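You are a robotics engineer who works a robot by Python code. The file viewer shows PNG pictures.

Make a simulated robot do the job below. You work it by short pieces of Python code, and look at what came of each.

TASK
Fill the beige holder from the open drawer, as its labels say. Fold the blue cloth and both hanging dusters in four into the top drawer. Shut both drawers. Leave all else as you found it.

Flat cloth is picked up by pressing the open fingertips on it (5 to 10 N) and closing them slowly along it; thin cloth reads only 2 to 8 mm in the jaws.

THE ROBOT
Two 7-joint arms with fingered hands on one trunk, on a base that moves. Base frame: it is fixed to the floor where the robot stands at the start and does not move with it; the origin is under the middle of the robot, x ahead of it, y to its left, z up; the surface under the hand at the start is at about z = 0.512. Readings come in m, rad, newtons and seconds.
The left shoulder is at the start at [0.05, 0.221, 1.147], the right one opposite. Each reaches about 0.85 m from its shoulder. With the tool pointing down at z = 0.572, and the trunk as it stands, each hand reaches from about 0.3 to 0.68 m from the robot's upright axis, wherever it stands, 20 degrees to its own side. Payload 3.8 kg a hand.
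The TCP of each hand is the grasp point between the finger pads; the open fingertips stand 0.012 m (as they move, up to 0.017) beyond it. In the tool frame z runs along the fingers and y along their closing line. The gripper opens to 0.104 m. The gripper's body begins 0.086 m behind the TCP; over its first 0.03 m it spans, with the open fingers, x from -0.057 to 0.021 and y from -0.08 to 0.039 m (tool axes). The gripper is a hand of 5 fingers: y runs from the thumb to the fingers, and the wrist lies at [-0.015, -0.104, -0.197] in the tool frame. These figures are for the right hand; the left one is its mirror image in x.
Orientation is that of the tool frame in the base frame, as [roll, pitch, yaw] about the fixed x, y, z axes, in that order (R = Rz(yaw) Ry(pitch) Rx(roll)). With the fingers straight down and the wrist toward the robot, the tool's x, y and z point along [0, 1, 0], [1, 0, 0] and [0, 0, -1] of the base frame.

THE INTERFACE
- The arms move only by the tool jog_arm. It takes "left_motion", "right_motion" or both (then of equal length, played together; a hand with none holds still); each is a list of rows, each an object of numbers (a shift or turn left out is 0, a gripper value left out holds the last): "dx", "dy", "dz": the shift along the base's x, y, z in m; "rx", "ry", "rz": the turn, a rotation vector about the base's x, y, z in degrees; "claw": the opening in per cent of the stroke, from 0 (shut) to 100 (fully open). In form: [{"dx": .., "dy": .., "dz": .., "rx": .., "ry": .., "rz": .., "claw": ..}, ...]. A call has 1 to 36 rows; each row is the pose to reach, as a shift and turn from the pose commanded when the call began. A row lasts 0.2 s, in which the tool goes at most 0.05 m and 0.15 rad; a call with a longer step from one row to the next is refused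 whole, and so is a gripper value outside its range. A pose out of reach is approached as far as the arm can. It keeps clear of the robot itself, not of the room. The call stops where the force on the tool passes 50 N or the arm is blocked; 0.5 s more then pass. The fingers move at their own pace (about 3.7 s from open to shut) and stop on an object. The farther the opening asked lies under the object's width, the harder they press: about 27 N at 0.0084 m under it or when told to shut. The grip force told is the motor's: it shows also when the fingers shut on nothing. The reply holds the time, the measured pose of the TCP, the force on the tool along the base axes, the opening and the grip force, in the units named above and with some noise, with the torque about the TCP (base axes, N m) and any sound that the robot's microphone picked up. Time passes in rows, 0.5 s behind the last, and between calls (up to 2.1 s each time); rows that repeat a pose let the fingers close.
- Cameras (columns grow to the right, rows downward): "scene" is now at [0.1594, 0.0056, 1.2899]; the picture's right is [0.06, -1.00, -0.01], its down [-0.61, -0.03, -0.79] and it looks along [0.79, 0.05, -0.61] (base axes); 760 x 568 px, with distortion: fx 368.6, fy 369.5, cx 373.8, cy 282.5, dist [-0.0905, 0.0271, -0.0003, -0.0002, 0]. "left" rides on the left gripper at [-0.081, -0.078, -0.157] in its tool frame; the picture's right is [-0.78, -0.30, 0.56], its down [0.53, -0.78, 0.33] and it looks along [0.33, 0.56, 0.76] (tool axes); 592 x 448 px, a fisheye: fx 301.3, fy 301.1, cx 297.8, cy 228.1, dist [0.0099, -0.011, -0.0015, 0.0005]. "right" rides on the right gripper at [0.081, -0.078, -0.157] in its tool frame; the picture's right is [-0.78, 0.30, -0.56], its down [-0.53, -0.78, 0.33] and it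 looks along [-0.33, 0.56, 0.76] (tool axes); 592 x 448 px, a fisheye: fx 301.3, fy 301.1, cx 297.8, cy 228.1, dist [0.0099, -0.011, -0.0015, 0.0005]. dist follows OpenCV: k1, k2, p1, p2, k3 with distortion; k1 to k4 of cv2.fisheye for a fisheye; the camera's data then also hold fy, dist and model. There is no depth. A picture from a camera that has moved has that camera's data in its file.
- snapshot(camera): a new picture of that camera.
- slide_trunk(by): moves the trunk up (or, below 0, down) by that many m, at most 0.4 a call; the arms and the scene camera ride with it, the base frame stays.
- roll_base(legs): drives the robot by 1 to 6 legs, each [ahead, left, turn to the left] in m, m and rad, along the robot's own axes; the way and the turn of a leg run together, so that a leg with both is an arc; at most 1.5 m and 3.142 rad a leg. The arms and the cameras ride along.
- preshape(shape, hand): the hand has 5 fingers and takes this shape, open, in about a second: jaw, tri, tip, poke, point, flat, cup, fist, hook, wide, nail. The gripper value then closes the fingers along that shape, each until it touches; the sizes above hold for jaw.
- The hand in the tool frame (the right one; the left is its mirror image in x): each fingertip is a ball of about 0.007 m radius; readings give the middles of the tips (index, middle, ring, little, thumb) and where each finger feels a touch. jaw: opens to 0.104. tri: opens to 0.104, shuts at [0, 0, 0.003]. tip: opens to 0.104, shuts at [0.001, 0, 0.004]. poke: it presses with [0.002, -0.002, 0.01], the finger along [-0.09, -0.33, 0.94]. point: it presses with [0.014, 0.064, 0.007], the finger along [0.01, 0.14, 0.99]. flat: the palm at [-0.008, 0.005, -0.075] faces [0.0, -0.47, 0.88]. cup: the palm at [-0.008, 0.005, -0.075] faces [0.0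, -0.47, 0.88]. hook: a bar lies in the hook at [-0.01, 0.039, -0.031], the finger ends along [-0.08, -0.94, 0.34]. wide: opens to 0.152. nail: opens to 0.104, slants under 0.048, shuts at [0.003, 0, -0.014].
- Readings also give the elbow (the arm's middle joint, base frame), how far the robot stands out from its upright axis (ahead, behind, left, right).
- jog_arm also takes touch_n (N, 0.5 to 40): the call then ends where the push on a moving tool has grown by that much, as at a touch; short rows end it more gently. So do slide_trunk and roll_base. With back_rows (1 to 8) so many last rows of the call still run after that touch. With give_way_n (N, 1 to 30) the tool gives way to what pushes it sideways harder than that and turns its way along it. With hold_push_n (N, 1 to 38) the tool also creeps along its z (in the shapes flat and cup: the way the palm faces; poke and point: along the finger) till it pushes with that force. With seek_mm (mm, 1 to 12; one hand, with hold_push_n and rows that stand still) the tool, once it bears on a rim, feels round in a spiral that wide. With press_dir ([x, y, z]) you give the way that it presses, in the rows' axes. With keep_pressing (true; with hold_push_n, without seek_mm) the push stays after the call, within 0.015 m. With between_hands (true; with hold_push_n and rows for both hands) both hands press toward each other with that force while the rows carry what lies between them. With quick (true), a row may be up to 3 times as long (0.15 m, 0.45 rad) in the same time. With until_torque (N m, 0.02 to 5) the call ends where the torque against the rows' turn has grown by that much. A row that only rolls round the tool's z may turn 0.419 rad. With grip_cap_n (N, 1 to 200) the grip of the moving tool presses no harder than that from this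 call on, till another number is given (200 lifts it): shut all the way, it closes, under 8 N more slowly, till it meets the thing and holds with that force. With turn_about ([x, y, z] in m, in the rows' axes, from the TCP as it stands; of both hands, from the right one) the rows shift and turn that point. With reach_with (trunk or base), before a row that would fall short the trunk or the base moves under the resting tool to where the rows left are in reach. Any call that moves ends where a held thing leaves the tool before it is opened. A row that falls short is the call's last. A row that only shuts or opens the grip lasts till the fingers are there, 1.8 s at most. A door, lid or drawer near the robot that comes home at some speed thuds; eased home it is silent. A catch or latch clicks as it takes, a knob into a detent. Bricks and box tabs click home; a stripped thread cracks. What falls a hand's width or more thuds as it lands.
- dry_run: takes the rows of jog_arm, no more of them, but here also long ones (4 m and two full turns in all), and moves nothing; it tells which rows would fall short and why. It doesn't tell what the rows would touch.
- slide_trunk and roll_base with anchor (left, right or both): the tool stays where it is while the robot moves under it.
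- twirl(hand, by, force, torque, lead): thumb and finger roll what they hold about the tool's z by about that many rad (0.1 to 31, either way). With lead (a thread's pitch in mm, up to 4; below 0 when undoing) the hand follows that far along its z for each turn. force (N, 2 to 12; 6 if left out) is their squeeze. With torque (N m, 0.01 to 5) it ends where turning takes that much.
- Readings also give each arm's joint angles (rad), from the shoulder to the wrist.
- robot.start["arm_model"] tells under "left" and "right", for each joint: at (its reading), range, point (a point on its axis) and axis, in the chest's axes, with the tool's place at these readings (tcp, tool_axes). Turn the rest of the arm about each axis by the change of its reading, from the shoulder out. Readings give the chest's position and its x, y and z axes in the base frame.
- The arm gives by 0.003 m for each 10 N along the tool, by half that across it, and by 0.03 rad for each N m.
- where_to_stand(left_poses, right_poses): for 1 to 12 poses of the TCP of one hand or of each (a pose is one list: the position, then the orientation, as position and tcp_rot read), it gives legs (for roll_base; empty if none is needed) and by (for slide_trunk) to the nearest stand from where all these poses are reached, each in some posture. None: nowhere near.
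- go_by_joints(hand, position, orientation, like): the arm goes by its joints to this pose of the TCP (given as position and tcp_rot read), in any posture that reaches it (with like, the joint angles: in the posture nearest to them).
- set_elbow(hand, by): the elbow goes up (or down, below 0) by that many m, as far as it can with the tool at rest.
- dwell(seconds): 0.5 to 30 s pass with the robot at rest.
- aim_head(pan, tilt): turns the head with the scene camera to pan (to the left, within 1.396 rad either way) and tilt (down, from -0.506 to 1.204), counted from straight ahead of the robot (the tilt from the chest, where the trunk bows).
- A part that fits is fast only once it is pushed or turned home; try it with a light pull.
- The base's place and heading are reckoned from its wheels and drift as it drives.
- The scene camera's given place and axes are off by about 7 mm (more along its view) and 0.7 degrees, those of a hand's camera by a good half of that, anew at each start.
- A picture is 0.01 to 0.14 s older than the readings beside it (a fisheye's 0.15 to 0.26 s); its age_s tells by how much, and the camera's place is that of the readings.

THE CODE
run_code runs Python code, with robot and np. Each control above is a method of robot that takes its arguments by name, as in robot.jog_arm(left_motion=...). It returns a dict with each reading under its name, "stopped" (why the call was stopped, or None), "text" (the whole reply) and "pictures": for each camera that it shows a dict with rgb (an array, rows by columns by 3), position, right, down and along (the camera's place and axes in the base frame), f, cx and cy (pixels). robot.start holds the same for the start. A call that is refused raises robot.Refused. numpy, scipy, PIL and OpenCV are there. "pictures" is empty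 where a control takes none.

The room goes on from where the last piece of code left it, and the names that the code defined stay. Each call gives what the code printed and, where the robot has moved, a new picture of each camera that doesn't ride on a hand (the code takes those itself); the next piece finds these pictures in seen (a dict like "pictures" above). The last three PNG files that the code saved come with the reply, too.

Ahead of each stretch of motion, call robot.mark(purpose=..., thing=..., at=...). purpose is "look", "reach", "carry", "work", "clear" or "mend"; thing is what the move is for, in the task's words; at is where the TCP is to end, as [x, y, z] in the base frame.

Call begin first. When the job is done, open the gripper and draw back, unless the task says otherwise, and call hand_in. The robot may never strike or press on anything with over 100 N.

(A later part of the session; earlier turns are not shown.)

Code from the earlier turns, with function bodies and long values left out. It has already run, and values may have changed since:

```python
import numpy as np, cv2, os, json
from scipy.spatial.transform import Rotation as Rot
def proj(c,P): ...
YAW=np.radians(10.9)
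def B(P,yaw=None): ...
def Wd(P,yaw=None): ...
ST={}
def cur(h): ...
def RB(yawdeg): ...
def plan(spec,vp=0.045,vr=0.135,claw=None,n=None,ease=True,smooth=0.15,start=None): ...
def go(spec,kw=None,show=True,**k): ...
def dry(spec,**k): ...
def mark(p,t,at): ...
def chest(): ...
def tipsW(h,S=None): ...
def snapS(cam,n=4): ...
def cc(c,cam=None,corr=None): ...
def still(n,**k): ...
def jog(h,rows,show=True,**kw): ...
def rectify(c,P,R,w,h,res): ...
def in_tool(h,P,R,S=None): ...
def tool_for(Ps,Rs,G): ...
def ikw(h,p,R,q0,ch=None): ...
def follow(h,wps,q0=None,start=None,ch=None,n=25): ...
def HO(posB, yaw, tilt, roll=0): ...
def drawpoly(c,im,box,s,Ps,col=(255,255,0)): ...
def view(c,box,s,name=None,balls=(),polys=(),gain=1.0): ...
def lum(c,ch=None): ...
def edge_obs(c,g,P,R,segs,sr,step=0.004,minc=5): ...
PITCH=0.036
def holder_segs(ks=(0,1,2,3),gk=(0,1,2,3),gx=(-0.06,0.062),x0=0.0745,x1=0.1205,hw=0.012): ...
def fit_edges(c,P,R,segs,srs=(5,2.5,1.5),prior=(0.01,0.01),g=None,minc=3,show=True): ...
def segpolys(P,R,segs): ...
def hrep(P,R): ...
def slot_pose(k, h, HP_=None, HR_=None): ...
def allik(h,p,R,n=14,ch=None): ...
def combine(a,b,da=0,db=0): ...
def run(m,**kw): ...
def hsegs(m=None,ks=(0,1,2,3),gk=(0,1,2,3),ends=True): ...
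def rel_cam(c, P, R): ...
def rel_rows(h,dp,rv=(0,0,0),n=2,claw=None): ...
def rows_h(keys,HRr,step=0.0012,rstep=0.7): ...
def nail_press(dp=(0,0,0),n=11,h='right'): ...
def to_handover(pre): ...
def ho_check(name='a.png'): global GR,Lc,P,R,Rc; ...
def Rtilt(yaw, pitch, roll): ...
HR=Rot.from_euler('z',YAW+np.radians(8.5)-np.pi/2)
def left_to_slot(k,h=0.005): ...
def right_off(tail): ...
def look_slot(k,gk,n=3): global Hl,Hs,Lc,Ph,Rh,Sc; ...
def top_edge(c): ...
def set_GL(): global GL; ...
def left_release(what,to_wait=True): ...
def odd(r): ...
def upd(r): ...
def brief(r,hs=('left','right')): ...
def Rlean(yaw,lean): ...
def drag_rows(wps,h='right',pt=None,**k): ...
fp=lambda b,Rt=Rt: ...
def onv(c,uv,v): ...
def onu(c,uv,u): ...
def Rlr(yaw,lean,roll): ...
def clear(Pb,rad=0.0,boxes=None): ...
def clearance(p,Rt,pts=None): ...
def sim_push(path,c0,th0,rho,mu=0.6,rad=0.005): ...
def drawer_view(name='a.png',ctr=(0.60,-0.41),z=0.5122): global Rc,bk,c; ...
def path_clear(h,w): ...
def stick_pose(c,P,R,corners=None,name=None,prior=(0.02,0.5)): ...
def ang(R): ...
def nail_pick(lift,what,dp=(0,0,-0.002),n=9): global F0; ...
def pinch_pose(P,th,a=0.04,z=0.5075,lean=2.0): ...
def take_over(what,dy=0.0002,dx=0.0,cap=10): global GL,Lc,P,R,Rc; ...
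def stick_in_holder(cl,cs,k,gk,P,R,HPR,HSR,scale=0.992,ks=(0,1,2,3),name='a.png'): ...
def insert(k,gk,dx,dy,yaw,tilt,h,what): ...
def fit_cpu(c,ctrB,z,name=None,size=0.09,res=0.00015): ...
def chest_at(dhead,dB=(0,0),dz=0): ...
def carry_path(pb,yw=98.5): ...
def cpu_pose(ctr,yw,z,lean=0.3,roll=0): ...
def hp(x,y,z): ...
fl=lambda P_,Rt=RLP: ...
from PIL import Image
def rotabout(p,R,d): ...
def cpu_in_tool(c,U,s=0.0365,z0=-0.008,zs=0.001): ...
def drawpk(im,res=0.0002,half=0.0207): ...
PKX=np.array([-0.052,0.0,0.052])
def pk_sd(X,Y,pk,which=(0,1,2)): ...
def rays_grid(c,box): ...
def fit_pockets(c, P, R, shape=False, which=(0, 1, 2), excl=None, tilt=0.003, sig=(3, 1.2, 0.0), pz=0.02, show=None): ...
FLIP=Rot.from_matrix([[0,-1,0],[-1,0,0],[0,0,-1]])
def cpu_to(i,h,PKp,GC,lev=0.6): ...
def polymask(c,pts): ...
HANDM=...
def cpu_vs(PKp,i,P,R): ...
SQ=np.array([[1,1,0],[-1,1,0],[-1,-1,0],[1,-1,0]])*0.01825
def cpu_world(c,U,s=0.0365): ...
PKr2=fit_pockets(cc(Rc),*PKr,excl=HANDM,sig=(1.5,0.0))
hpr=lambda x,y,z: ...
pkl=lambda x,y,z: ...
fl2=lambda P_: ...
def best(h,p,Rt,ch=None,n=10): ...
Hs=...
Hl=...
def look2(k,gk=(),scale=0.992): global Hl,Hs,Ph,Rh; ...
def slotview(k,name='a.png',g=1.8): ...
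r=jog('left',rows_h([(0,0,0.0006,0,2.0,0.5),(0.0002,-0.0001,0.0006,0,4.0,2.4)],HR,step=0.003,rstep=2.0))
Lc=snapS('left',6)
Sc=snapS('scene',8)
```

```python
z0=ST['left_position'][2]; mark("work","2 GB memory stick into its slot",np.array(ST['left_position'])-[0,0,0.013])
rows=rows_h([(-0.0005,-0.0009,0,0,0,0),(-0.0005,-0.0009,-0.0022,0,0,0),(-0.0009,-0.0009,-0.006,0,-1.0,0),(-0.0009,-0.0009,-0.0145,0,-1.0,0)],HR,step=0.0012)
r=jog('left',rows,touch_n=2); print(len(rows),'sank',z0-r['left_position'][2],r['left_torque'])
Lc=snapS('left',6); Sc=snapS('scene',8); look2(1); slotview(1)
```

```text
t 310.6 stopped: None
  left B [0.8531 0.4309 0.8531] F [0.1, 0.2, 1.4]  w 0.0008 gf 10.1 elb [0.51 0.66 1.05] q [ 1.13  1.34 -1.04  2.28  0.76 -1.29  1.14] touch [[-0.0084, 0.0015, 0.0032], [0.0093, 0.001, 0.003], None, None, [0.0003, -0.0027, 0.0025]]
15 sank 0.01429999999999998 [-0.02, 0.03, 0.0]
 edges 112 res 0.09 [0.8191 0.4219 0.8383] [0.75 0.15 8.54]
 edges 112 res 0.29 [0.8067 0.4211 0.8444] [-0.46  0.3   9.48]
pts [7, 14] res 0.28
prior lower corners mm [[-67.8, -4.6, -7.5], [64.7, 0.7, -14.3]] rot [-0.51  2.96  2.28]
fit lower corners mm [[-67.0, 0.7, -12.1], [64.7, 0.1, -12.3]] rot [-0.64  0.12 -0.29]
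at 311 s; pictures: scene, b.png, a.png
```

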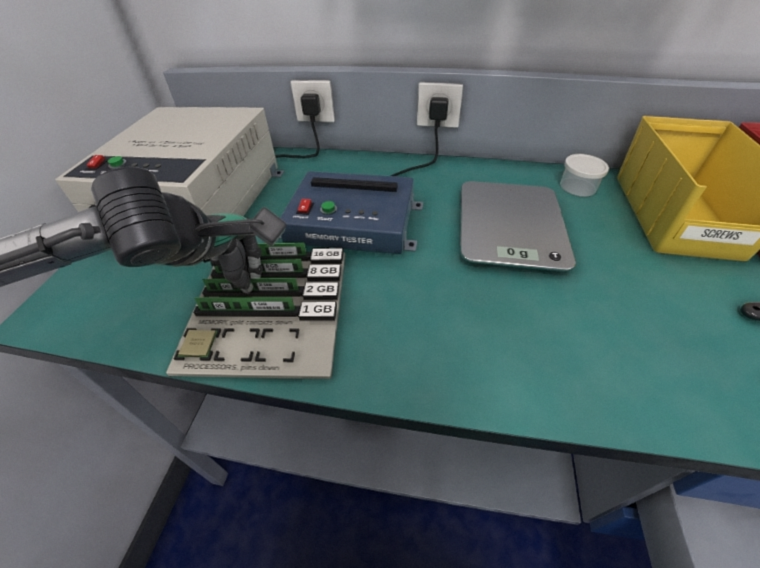

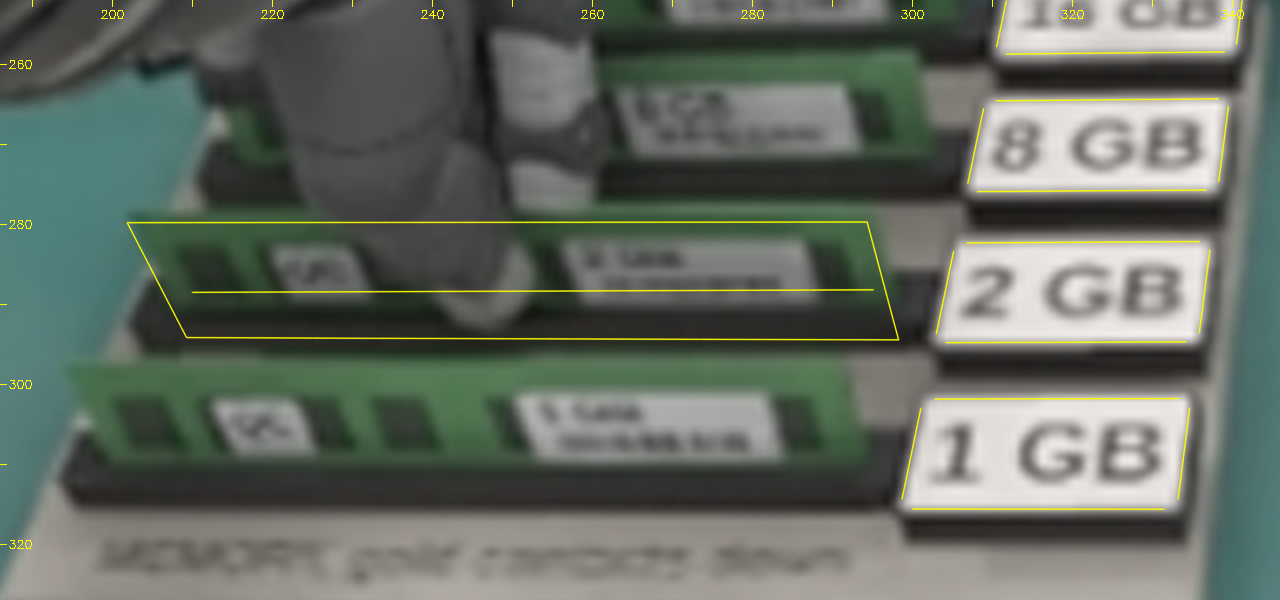

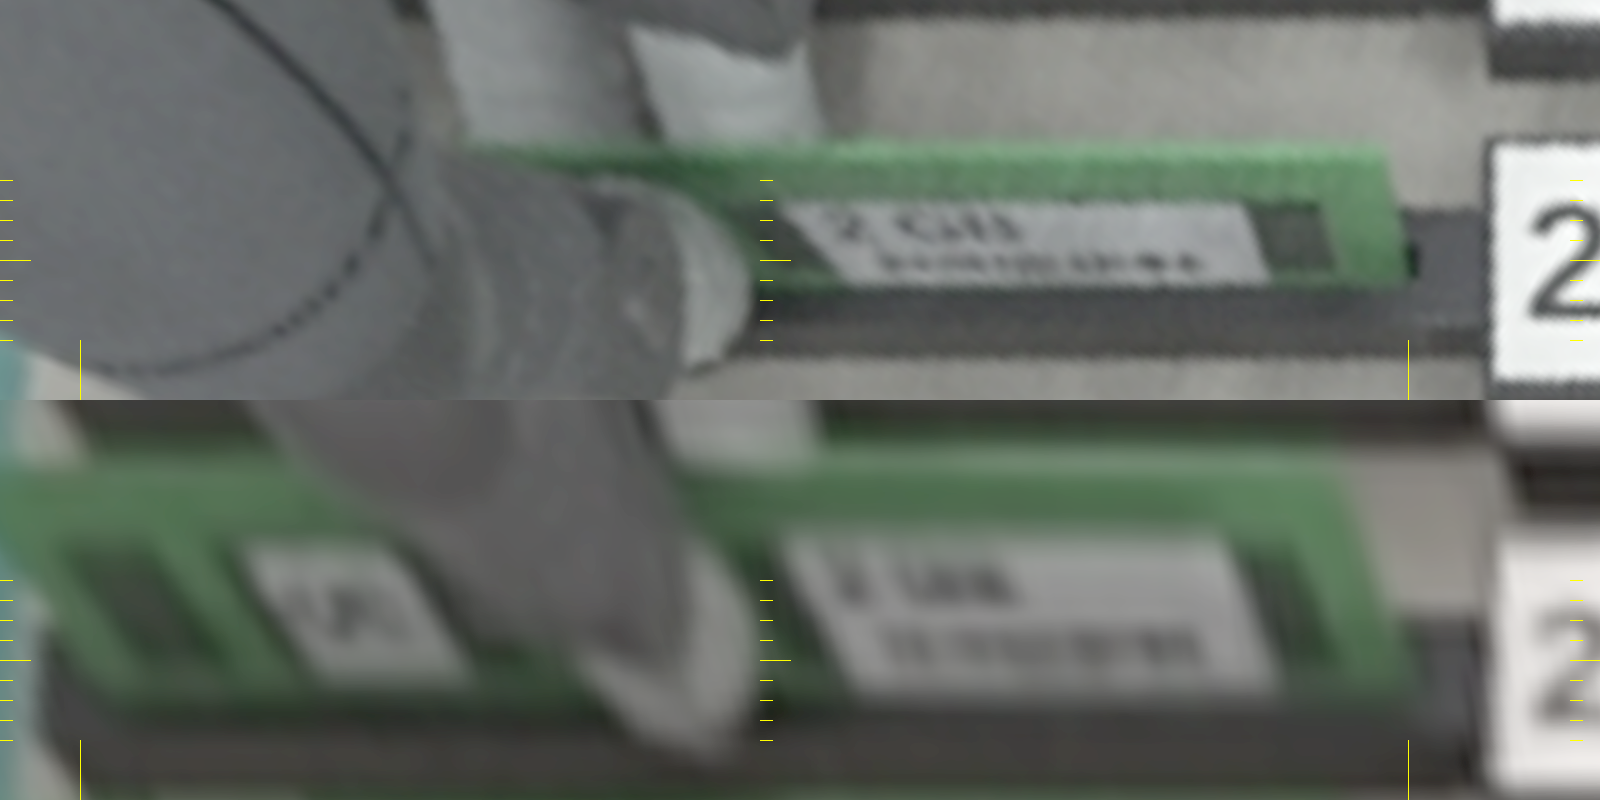

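```python
mark("clear","2 GB memory stick",Wd([0.77,0.55,0.945]))
r=jog('left',still(1,claw=14)); print(r['left_fingertips'])
Rc=snapS('right',5); Image.fromarray(np.uint8(Rc['rgb'])).resize((1184,896),Image.LANCZOS).save('r.png')
cB,aB,im=fit_cpu(cc(Rc),[0.4625,-0.3643],0.5173,'a.png')
```

```text
t 312.1 stopped: None
  left B [0.853  0.4306 0.8527] F [-0.3, -0.3, 0.7] [0.05, -0.02, 0.77] w 0.0153 gf 0.0 elb [0.51 0.66 1.05] q [ 1.13  1.34 -1.04  2.28  0.76 -1.29  1.14] touch [None, [0.0077, 0.0371, -0.0052], None, None, None]
[[-0.0091, 0.0144, 0.0046], [0.008, 0.0142, 0.0043], [0.0251, -0.0076, -0.0562], [0.0375, -0.0076, -0.0619], [0.0006, -0.0153, 0.0026]]
cpu [ 0.4622 -0.3662  0.5173] size 0.0386 0.0384 ang 34.6
at 312 s; pictures: scene, r.png, a.png
```

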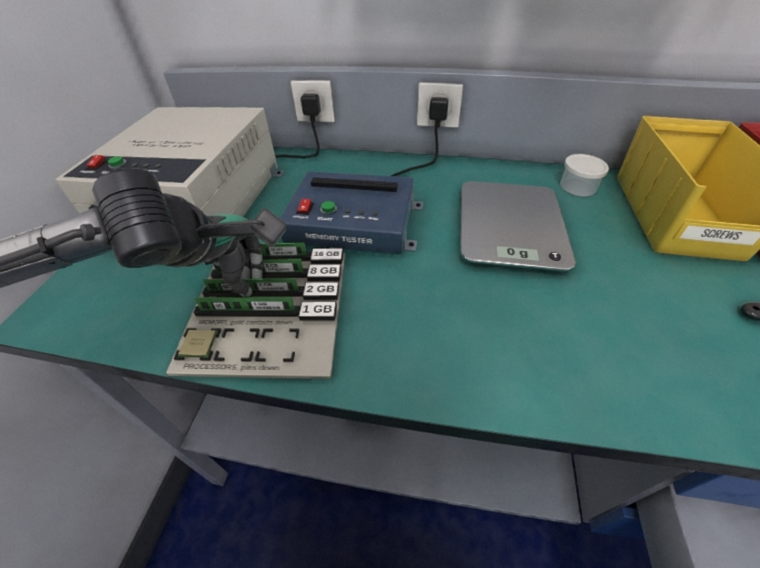

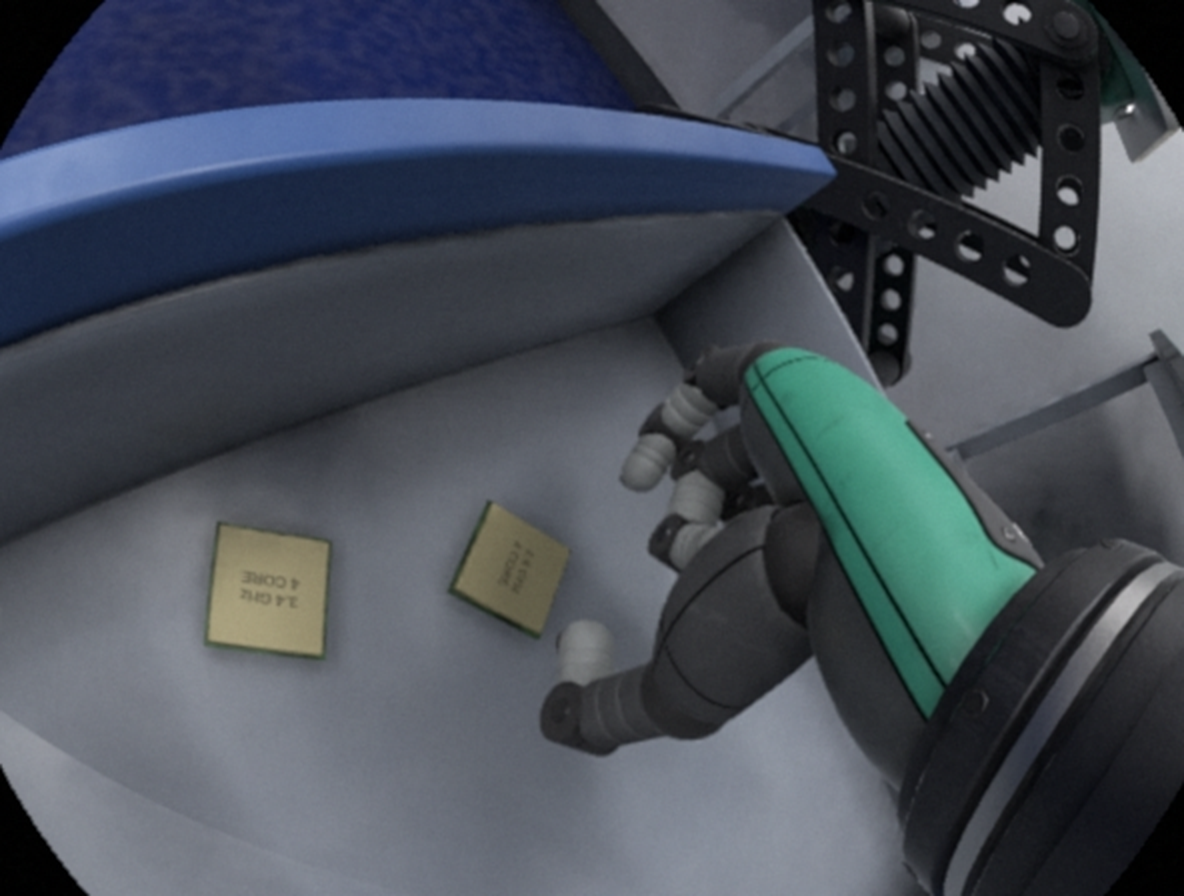

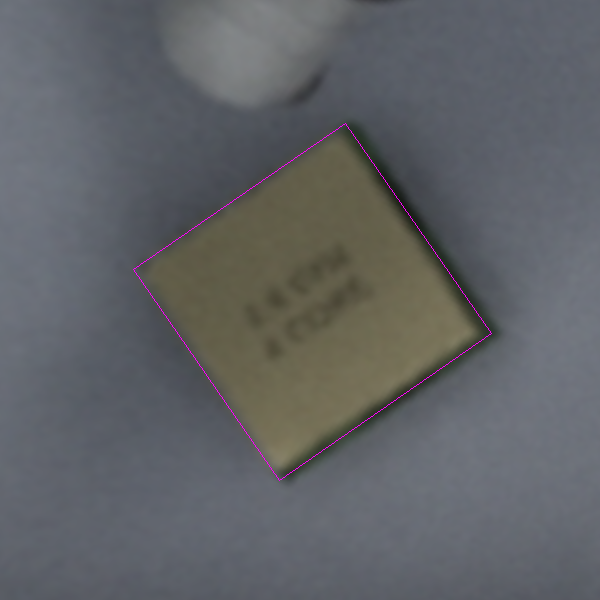

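```python
p0,R0=cur('left'); PARK=(Wd([0.775,0.56,0.95]),RB(10))
wl=[(p0+HR.apply([0,-0.002,0.008]),R0),(p0+HR.apply([0,-0.002,0.05]),R0),PARK]
pB,RBp=cpu_pose(cB,aB+90,0.5075)
mL=plan({'left':wl},vp=0.028); mR=plan({'right':[(pB+[0,0,0.02],RBp),(pB+[0,0,0.003],RBp)]},vp=0.015)
m=combine(mL,mR,0,2); d=robot.dry_run(**m); print(d['text'][:60],follow('left',wl)[:4])
mark("reach","processor",pB)
if 'every row' in d['text']:
    r=run(m)
    Rc=snapS('right',4); c2,a2,im=fit_cpu(cc(Rc),cB[:2],0.5173); print(in_tool('right',Wd(c2),RB(0))[0])
    a=view(cc(Rc),(230,200,380,370),5,None,tipsW('right')[[0,4]],gain=1.3); Sc=snapS('scene',5); b=view(cc(Sc),(160,220,360,390),5,None); Image.fromarray(np.hstack([a,b])).save('a.png')
```

```text
every row is in reach
left fingertips at the last pose, as n (array([ 1.2867,  1.9785, -0.9775,  2.3272,  1.4024, -1.0154,  0.7009]), np.float64(0.00019576239801292068), np.float64(0.1601504283873494), np.float64(1.0479718426980467))
t 314.3 stopped: None
  left B [0.7752 0.5606 0.9504] F [0.6, -0.2, 0.0]  w 0.0155 gf 0.0 elb [0.36 0.66 1.15] q [ 1.29  1.98 -0.98  2.33  1.4  -1.02  0.7 ] touch None
  right B [ 0.4632 -0.364   0.5107] F [-1.0, -1.8, -0.8]  w 0.0486 gf 0.0 elb [ 0.34 -0.29  0.93] q [-0.42  0.88  0.16  1.15  1.44 -1.49 -2.83] touch None
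cpu [ 0.4623 -0.3668  0.5173] size 0.0379 0.0376 ang 34.5
[ 0.0024 -0.0017 -0.0066]
at 314 s; pictures: scene, a.png
```

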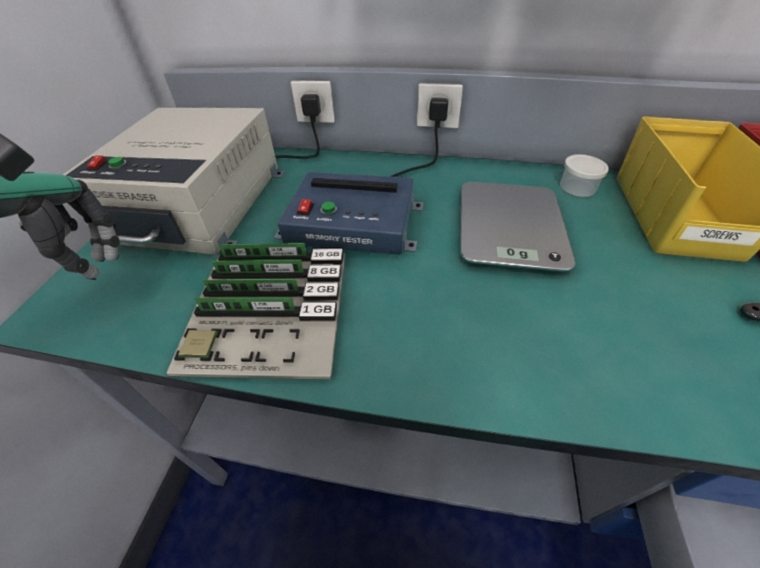

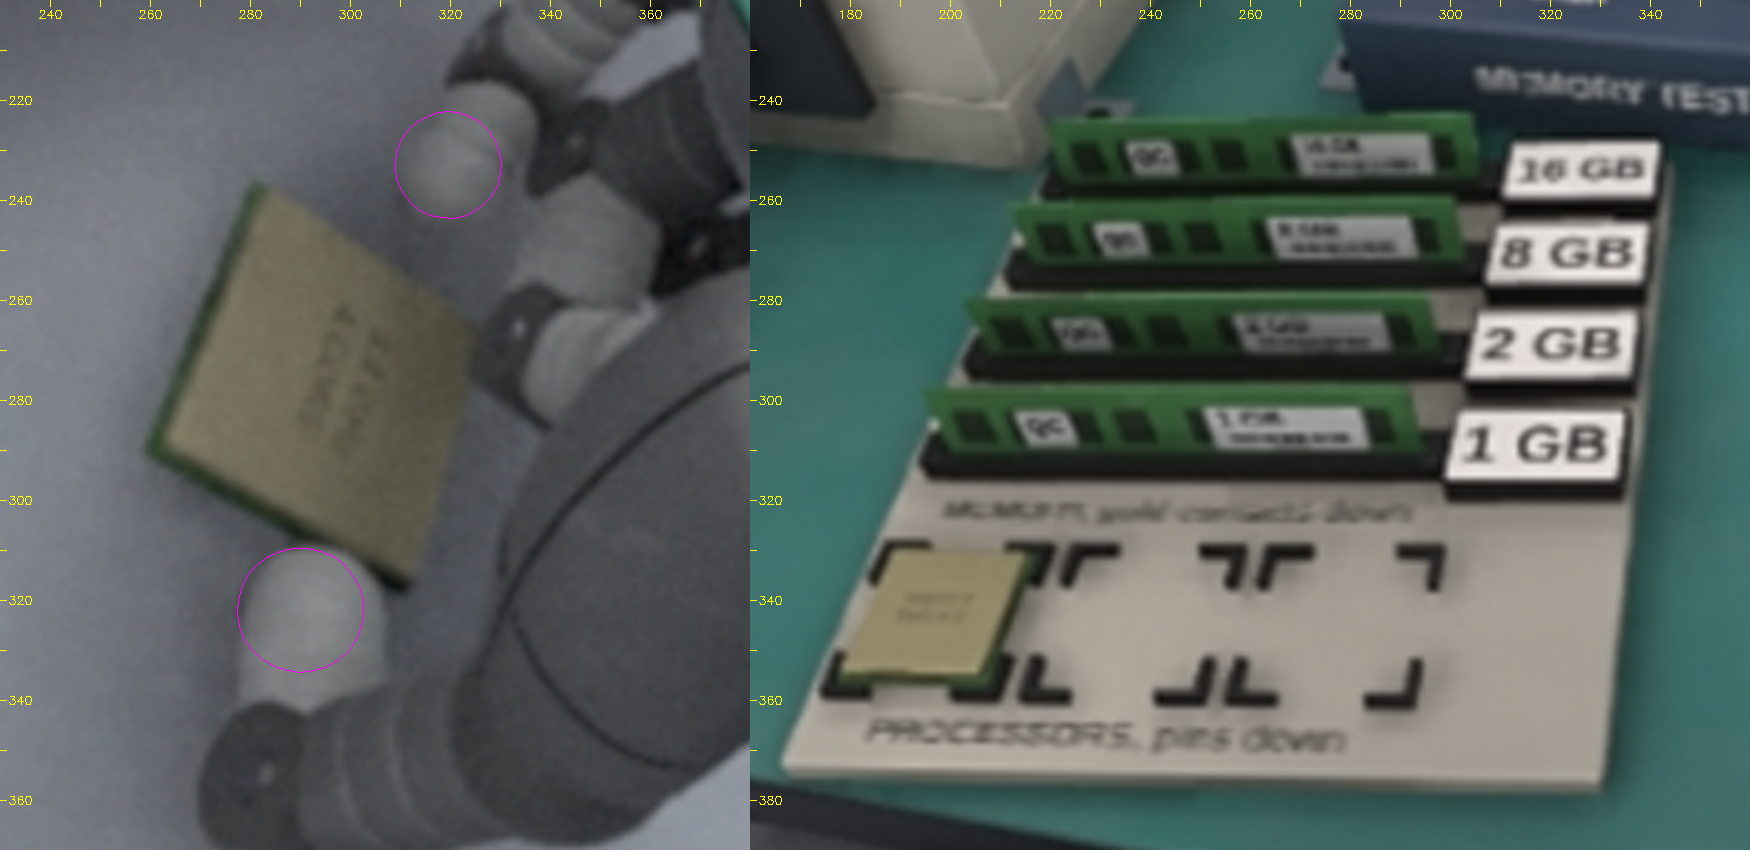

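```python
r=jog('right',still(5),hold_push_n=3)
if not any(t is not None for t in r.get('right_touch',[])): r=jog('right',still(3),hold_push_n=3.5)
r=jog('right',still(1,claw=0),hold_push_n=3,grip_cap_n=6); print(r['right_fingertips'])
Rc=snapS('right',4); view(cc(Rc),(245,215,345,335),8,'a.png',gain=1.4)
```

```text
t 315.5 stopped: None
  right B [ 0.463  -0.3639  0.5055] F [-1.2, -1.4, -0.2] [-1.05, -1.64, -0.68] w 0.0484 gf 0.0 elb [ 0.35 -0.29  0.92] q [-0.39  0.87  0.14  1.12  1.43 -1.48 -2.85] touch [None, None, None, None, [-0.003, -0.0266, -0.006]]
t 316.8 stopped: None
  right B [ 0.4634 -0.364   0.5041] F [-1.5, -1.7, 3.6]  w 0.0357 gf 6.2 elb [ 0.35 -0.29  0.92] q [-0.38  0.87  0.14  1.11  1.42 -1.48 -2.85] touch [[0.0022, 0.0202, -0.0107], None, None, None, [-0.0004, -0.022, -0.0102]]
[[0.0024, 0.0243, -0.0129], [-0.0086, -0.0042, -0.0518], [-0.025, -0.0064, -0.0605], [-0.0358, -0.0082, -0.0656], [0.0009, -0.0265, -0.015]]
at 317 s; pictures: scene, a.png
```

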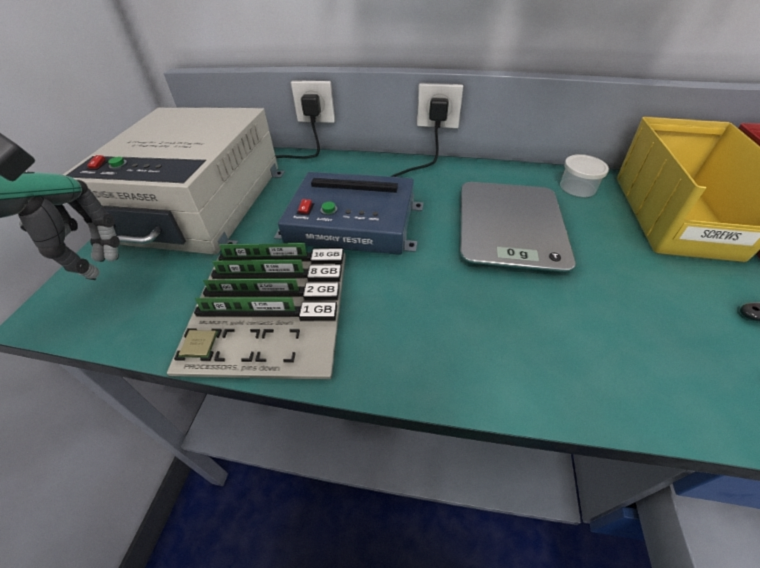

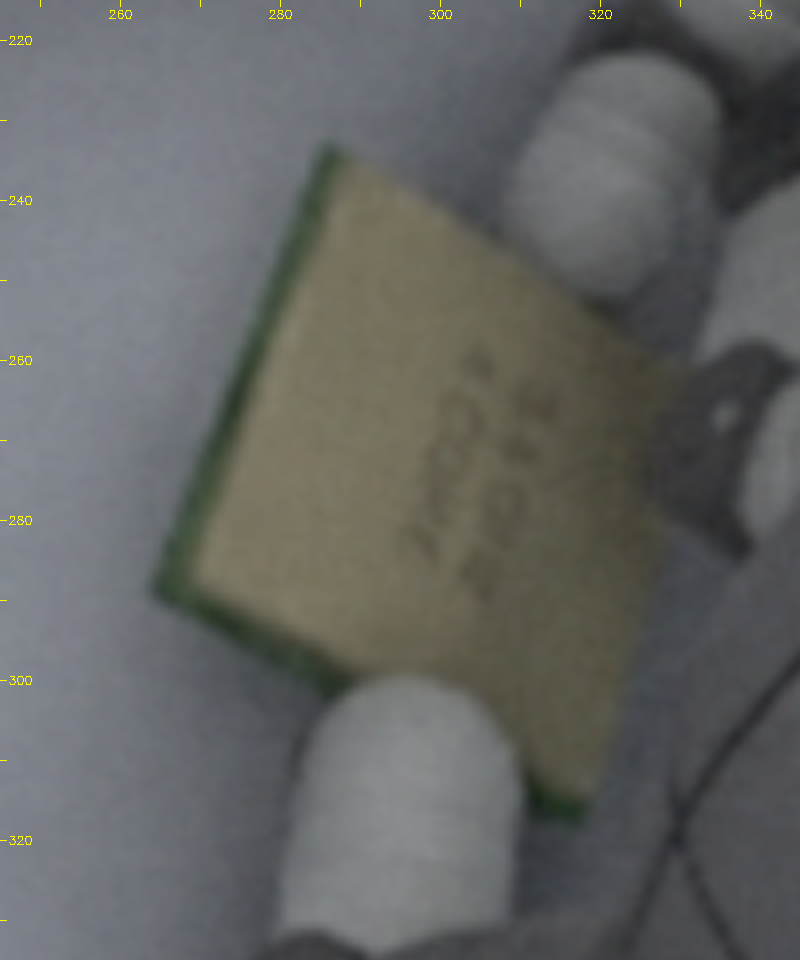

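```python
p0,R0=cur('right')
w=[(p0+Wd([0.005,0,0.05]),R0),(Wd([0.49,-0.38,0.70]),RB(112)),(Wd([0.55,-0.36,0.87]),RB(82)),(Wd([0.72,-0.16,0.915]),RB(65)),(Wd([0.795,0.03,0.91]),RB(61))]
print(path_clear('right',w),follow('right',w)[:4])
rows=plan({'right':w},vp=0.04)['right_motion']; rows=[dict(dz=0.003),dict(dz=0.008)]+[x for x in rows if x['dz']>0.012]
d=robot.dry_run(right_motion=rows); print(d['text'][:60])
mark("carry","processor to its pocket in the holder",hp(0,-0.052,-0.014))
if 'every row' in d['text']:
    r=jog('right',rows)
    if not r['stopped'] and r['right_grip_width']>0.03:
        r=upd(robot.roll_base(legs=[[0,0,np.radians(38)]])); brief(r); print(r['robot x, y, heading'])
        Rc=snapS('right',5); Image.fromarray(np.uint8(Rc['rgb'])).resize((1184,896),Image.LANCZOS).save('r.png'); view(cc(Rc),(245,215,345,335),8,'a.png',gain=1.3)
```

```text
[0.035 0.036 0.089] (array([-0.8958,  1.9463,  1.113 ,  2.2216,  1.7674, -0.8137, -0.1208]), np.float64(4.025778042626524e-05), np.float64(0.10061159247933849), np.float64(0.9222087571906478))
every row is in reach
right fingertips at the last pose, as 
t 322.5 stopped: None
  right B [0.7942 0.0305 0.9083] F [-0.7, -1.2, -1.1]  w 0.0353 gf 5.9 elb [ 0.55 -0.32  1.15] q [-0.79  1.98  1.    2.22  1.8  -0.78 -0.13] touch [[0.001, 0.0191, -0.0101], None, None, None, [0.0005, -0.0198, -0.0099]]
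t 324.7 stopped: None
  left B [0.4418 0.7299 0.95  ] F [-0.1, -0.1, 0.3]  w 0.0155 gf 0.1 elb [0.05 0.55 1.15] q [ 1.29  1.98 -0.98  2.33  1.4  -1.02  0.7 ] touch None
  right B [0.7831 0.3242 0.908 ] F [0.3, -1.1, -1.1]  w 0.0353 gf 6.2 elb [ 0.81 -0.1   1.15] q [-0.79  1.97  1.    2.22  1.8  -0.78 -0.13] touch [[0.001, 0.0205, -0.0106], None, None, None, [0.0002, -0.0203, -0.0092]]
[0.3265, 0.2235, 0.848]
at 325 s; pictures: scene, r.png, a.png
```

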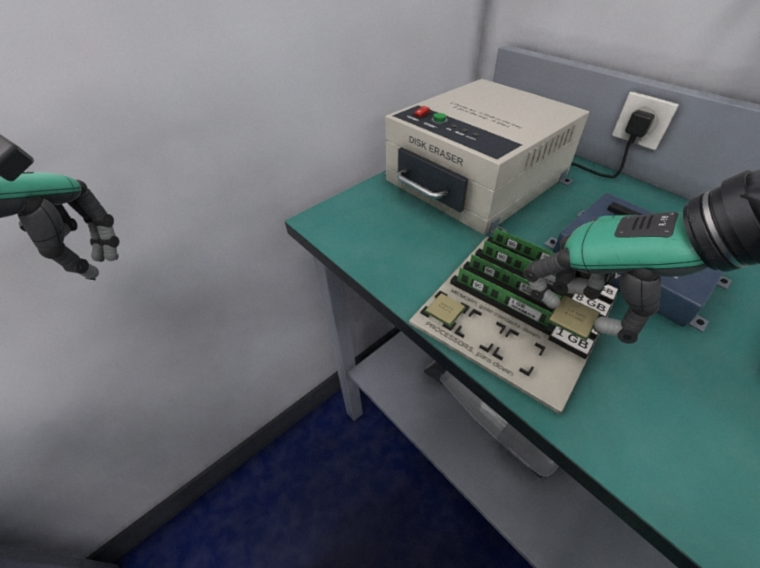

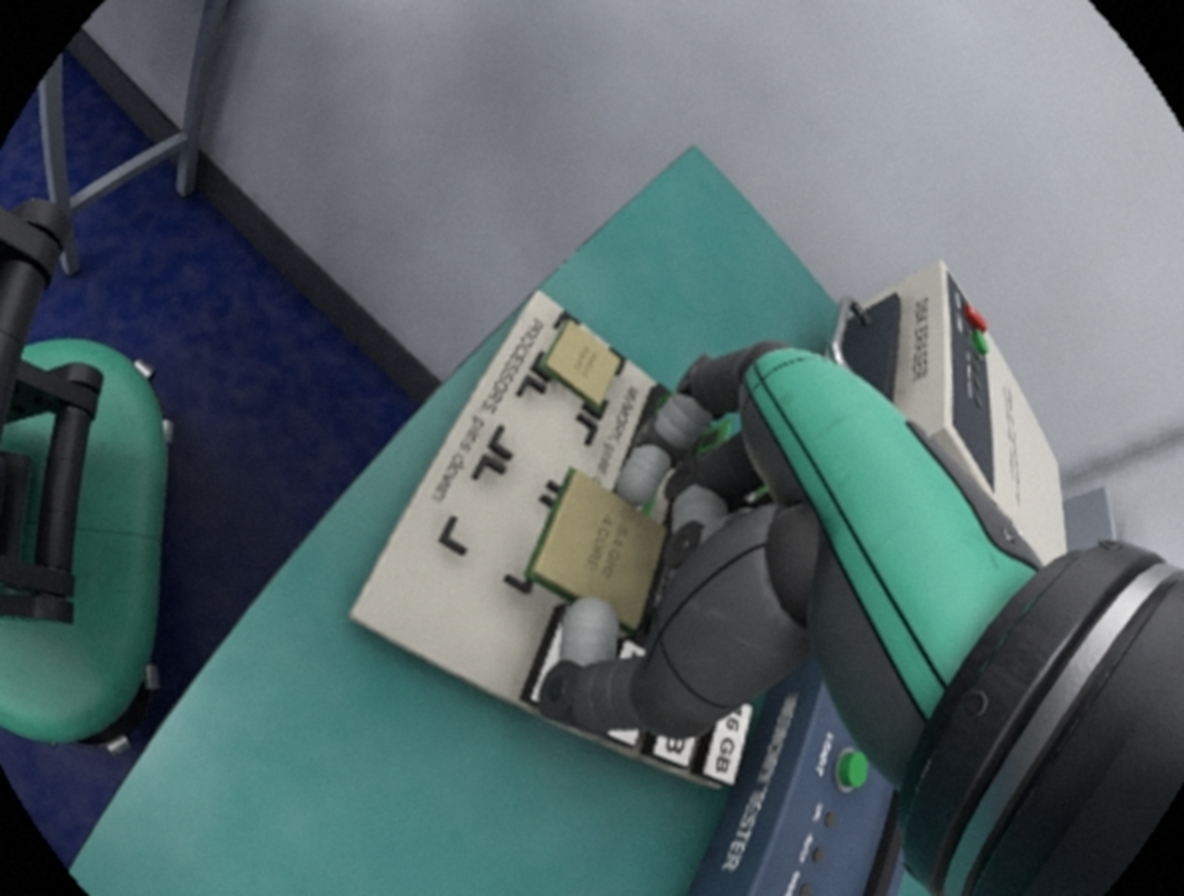

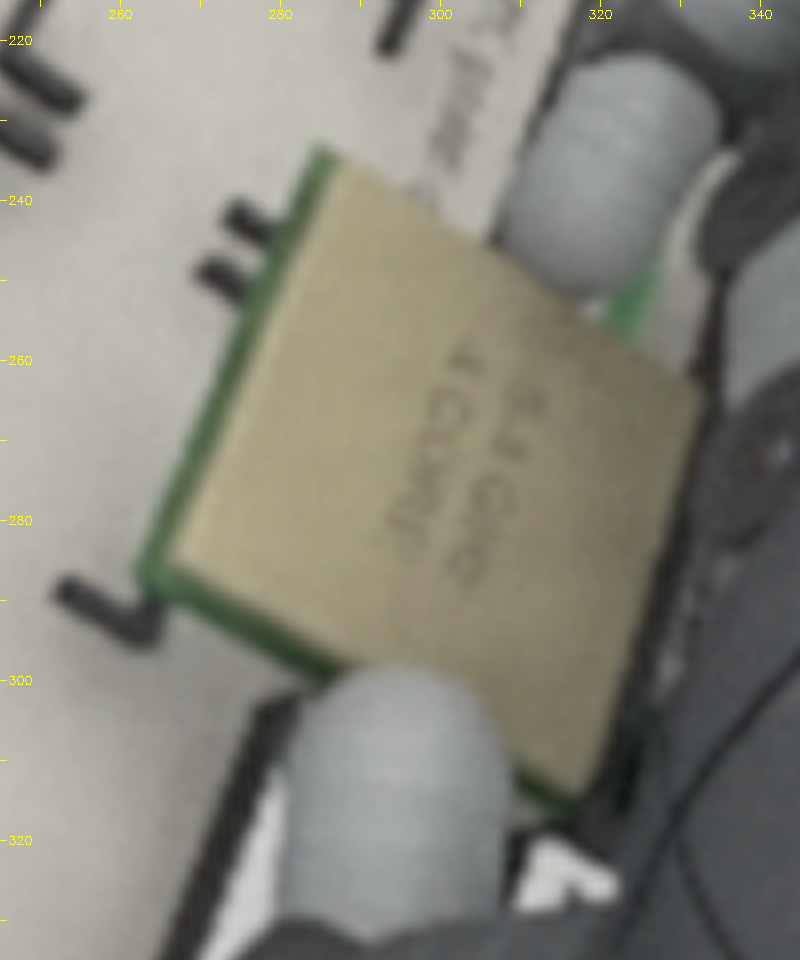

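```python
U=np.array([(287.6,234.5),(333,264.3),(317.6,314.3),(266,285.3)]); GC=cpu_in_tool(Rc,U)
PKr=fit_pockets(cc(Rc),PKr2[0],Rot.from_euler('z',YAW)*Rot.from_euler('xyz',np.radians([-0.6,0.2,8.3-90])),which=(1,2),excl=HANDM,sig=(6,3,1.5,0.0),tilt=0.001,pz=0.005)
im=rectify(cc(Rc),PKr[0]+[0,0,0.004],PKr[1],0.22,0.12,0.0002); Image.fromarray(drawpk(im)).save('a.png')
def cpu_to2(i,h,PKp,GC,tilt=4.0,off=(0,0),yaw=0.0):
    Rh=Rot.from_euler('z',PKp[1].as_euler('xyz')[2]); Rc_=Rh*Rot.from_euler('xyz',np.radians([tilt,0,yaw]))*FLIP
    rv=GC[1].as_rotvec()*[0.5,1,1]; Rt=Rc_*Rot.from_rotvec(rv).inv(); top=PKp[0]+Rh.apply([PKX[i]+off[0],off[1],0])+[0,0,0.006+h]
    return top-Rt.apply(GC[0]),Rt
p,Rt=cpu_to2(1,0.0085,PKr,GC,yaw=0.6); w=[(p+Wd([-0.002,-0.015,0.035]),Rt),(p,Rt)]; print(B(p)); dry({'right':w}); print(follow('right',w)[:4])
```

```text
cpu top in tool [ 0.0028 -0.001  -0.013 ] [ 1.3 -3.4  1.7] 0.03650000000373111 0.07
pockets res 1.51 shape [0.0208 0.0025 0.0096 0.0044 0.9   ] [0.7649 0.4071 0.8265] [-0.59  0.21  8.26]
[0.7676 0.4087 0.8281]
4 rows: every row is in reach
right fingertips at the last pose, as now bent (base frame): [[0.665, 0.57, 0.843], [0.685, 0.548, 0.887], [0.7, 0.552, 0.894], [0.712, 0.555, 0.9], [0.683, 0.522, 0.843]]
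(array([-1.0002,  2.3447,  0.958 ,  2.0242,  1.5998, -0.4994,  0.0711]), np.float64(0.00011557637684813076), np.float64(0.15171498990354326), np.float64(1.1529303657483454))
at 325 s; pictures: scene, a.png
```

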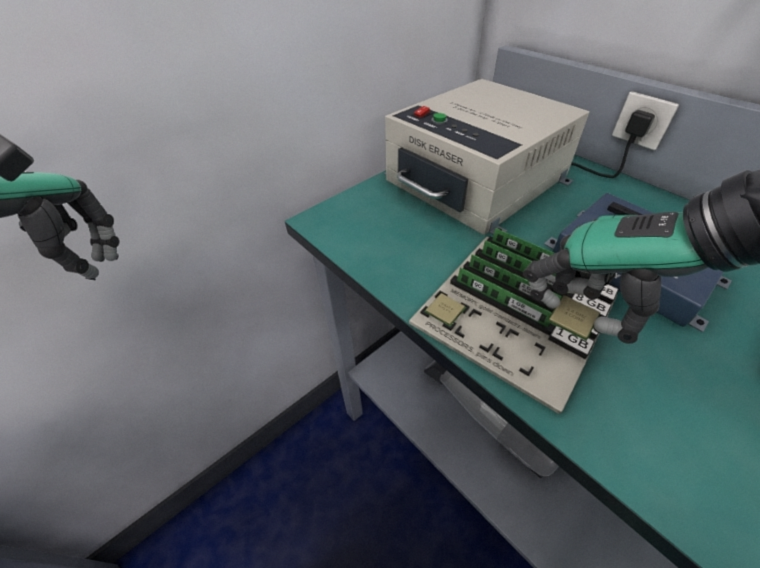

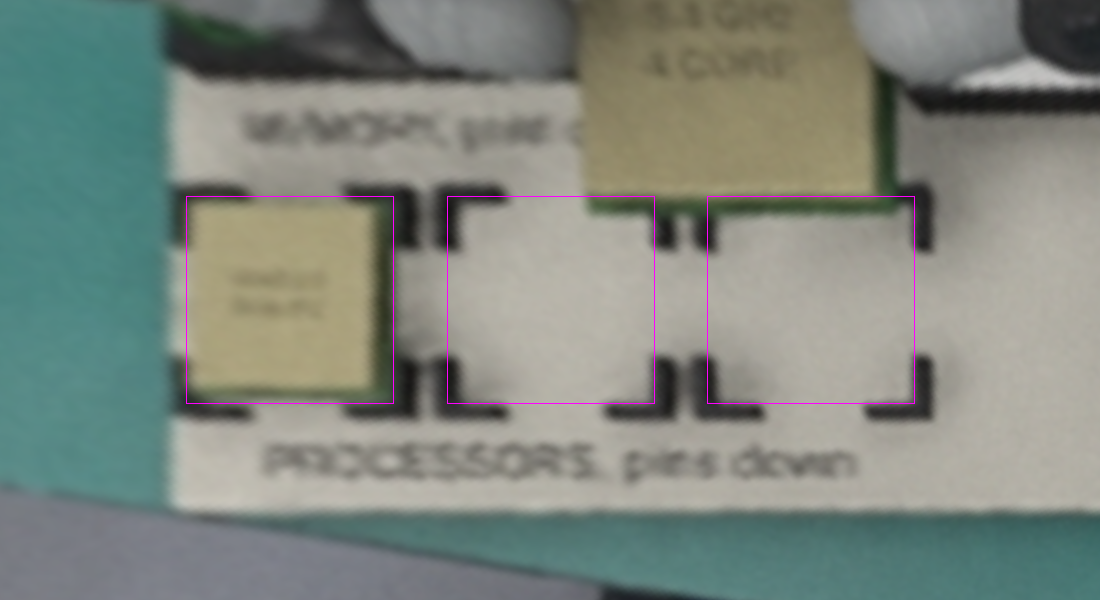

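```python
p=p+Wd([-0.001,0.0007,-0.001]); w=[(p+Wd([-0.002,-0.015,0.035]),Rt),(p,Rt)]
r=go({'right':w},vp=0.03)
Rc=snapS('right',6); Sc=snapS('scene',6)
PKr2=fit_pockets(cc(Rc),*PKr,excl=HANDM,sig=(3,1.5,0.0),tilt=0.001)
Pc,Rcp=cpu_world(Rc,U); o,rv=cpu_vs(PKr2,1,Pc,Rcp)
a=view(cc(Rc),(230,200,350,340),7,None,polys=[Pc+Rcp.apply(SQ)],gain=1.2); u=proj(cc(Sc),p).astype(int); b=view(cc(Sc),(u[0]-50,u[1]-40,u[0]+40,u[1]+58),10,None,gain=1.2)
Image.fromarray(np.hstack([a,b])).save('a.png')
```

```text
t 327.0 stopped: None
  right B [0.7666 0.4113 0.8278] F [0.0, -1.2, -0.8]  w 0.0347 gf 6.2 elb [0.83 0.01 1.17] q [-0.94  2.39  0.89  2.02  1.64 -0.46  0.08] touch [[0.0007, 0.0197, -0.0102], None, None, None, [-0.0007, -0.0201, -0.0093]]
pockets res 1.76 shape [0.0208 0.0025 0.0096 0.0044 0.9   ] [0.7644 0.41   0.8257] [-0.7   0.26  8.2 ]
cpu top in tool [ 0.003  -0.0013 -0.0129] [ 1.2 -3.4  1.7] 0.036500000001617836 0.07
cpu top vs pocket mm [ 0.5 -0.9 14.9] rot [ 4.8 -1.   0.6]
at 327 s; pictures: scene, a.png
```

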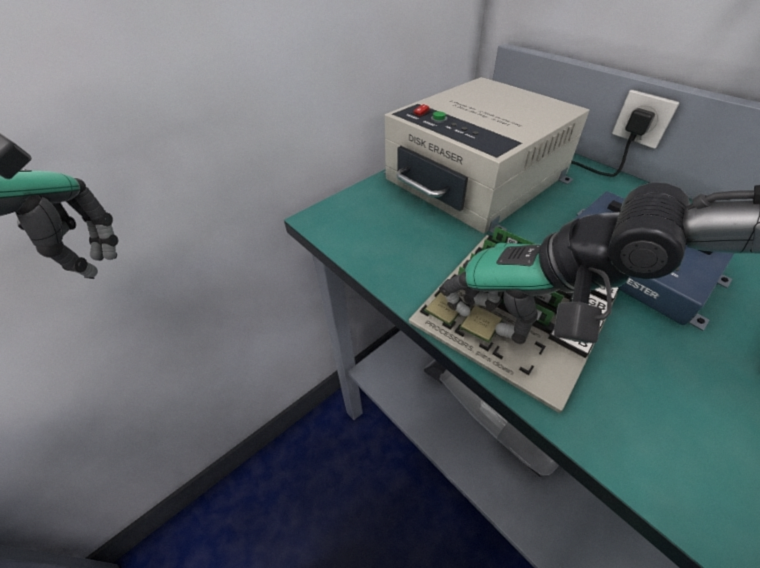

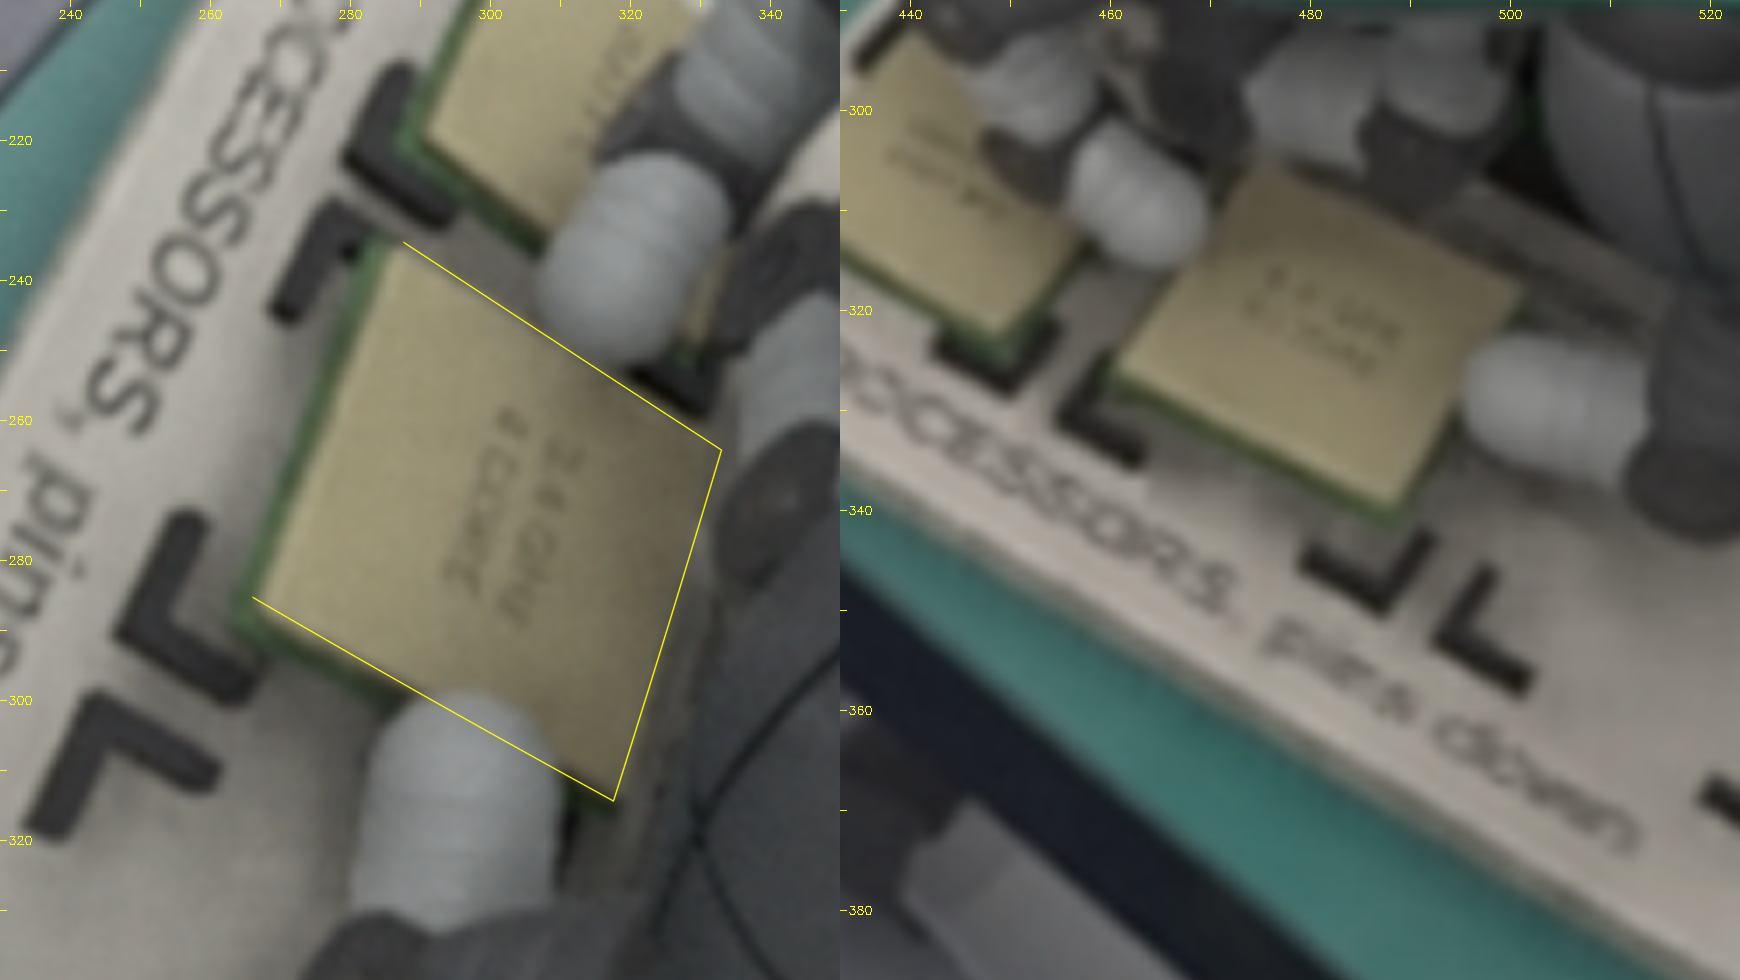

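```python
def lid_fit(c,Pc,Rcp,s=0.0365):
    h=s/2; f=c['rgb'].astype(float); g=4*(f[...,0]-f[...,2])/np.maximum(f.mean(2),30)*100*(f[...,0]>0.9*f[...,1])
    g=cv2.GaussianBlur((2*f[...,0]-f[...,1]-f[...,2])/np.maximum(f.mean(2),30)*300,(0,0),0.6)
    S=[((h,-h+.002,0),(h,h-.002,0),(-1,0,0),'e'),((-h,-h+.002,0),(-h,h-.002,0),(1,0,0),'e')]
    for sy in (1,-1):
        S+=[((h-.001,sy*h,0),(0.007,sy*h,0),(0,-sy,0),'e'),((-h+.001,sy*h,0),(-0.011,sy*h,0),(0,-sy,0),'e')]
    return fit_edges(cc(c),Pc,Rcp,S,srs=(2.5,1.5),prior=(0.005,(0.03,0.03,0.1)),g=g,minc=3)
P2,R2=lid_fit(Rc,Pc,Rcp); cpu_vs(PKr2,1,P2,R2)
U=np.array([(286.9,235.0),(332.8,264.6),(317.8,314.6),(266.3,286.7)]); Pc,Rcp=cpu_world(Rc,U); o,rv=cpu_vs(PKr2,1,Pc,Rcp)
view(cc(Rc),(250,220,345,330),10,'a.png',polys=[P2+R2.apply(SQ[[0,1,2,3,0]])],gain=1.3)
```

```text
edges 24 res 0.18 cpu top vs pocket mm [ 3.4 -3.6 19.7] rot [4.5 0.1 3.7]
cpu top in tool [ 0.0029 -0.0017 -0.0128] [ 1.2 -3.2  0.9] 0.03649999999523613 0.29
cpu top vs pocket mm [ 0.9 -0.8 14.8] rot [ 4.5 -1.   1.4]
at 327 s; pictures: a.png
```

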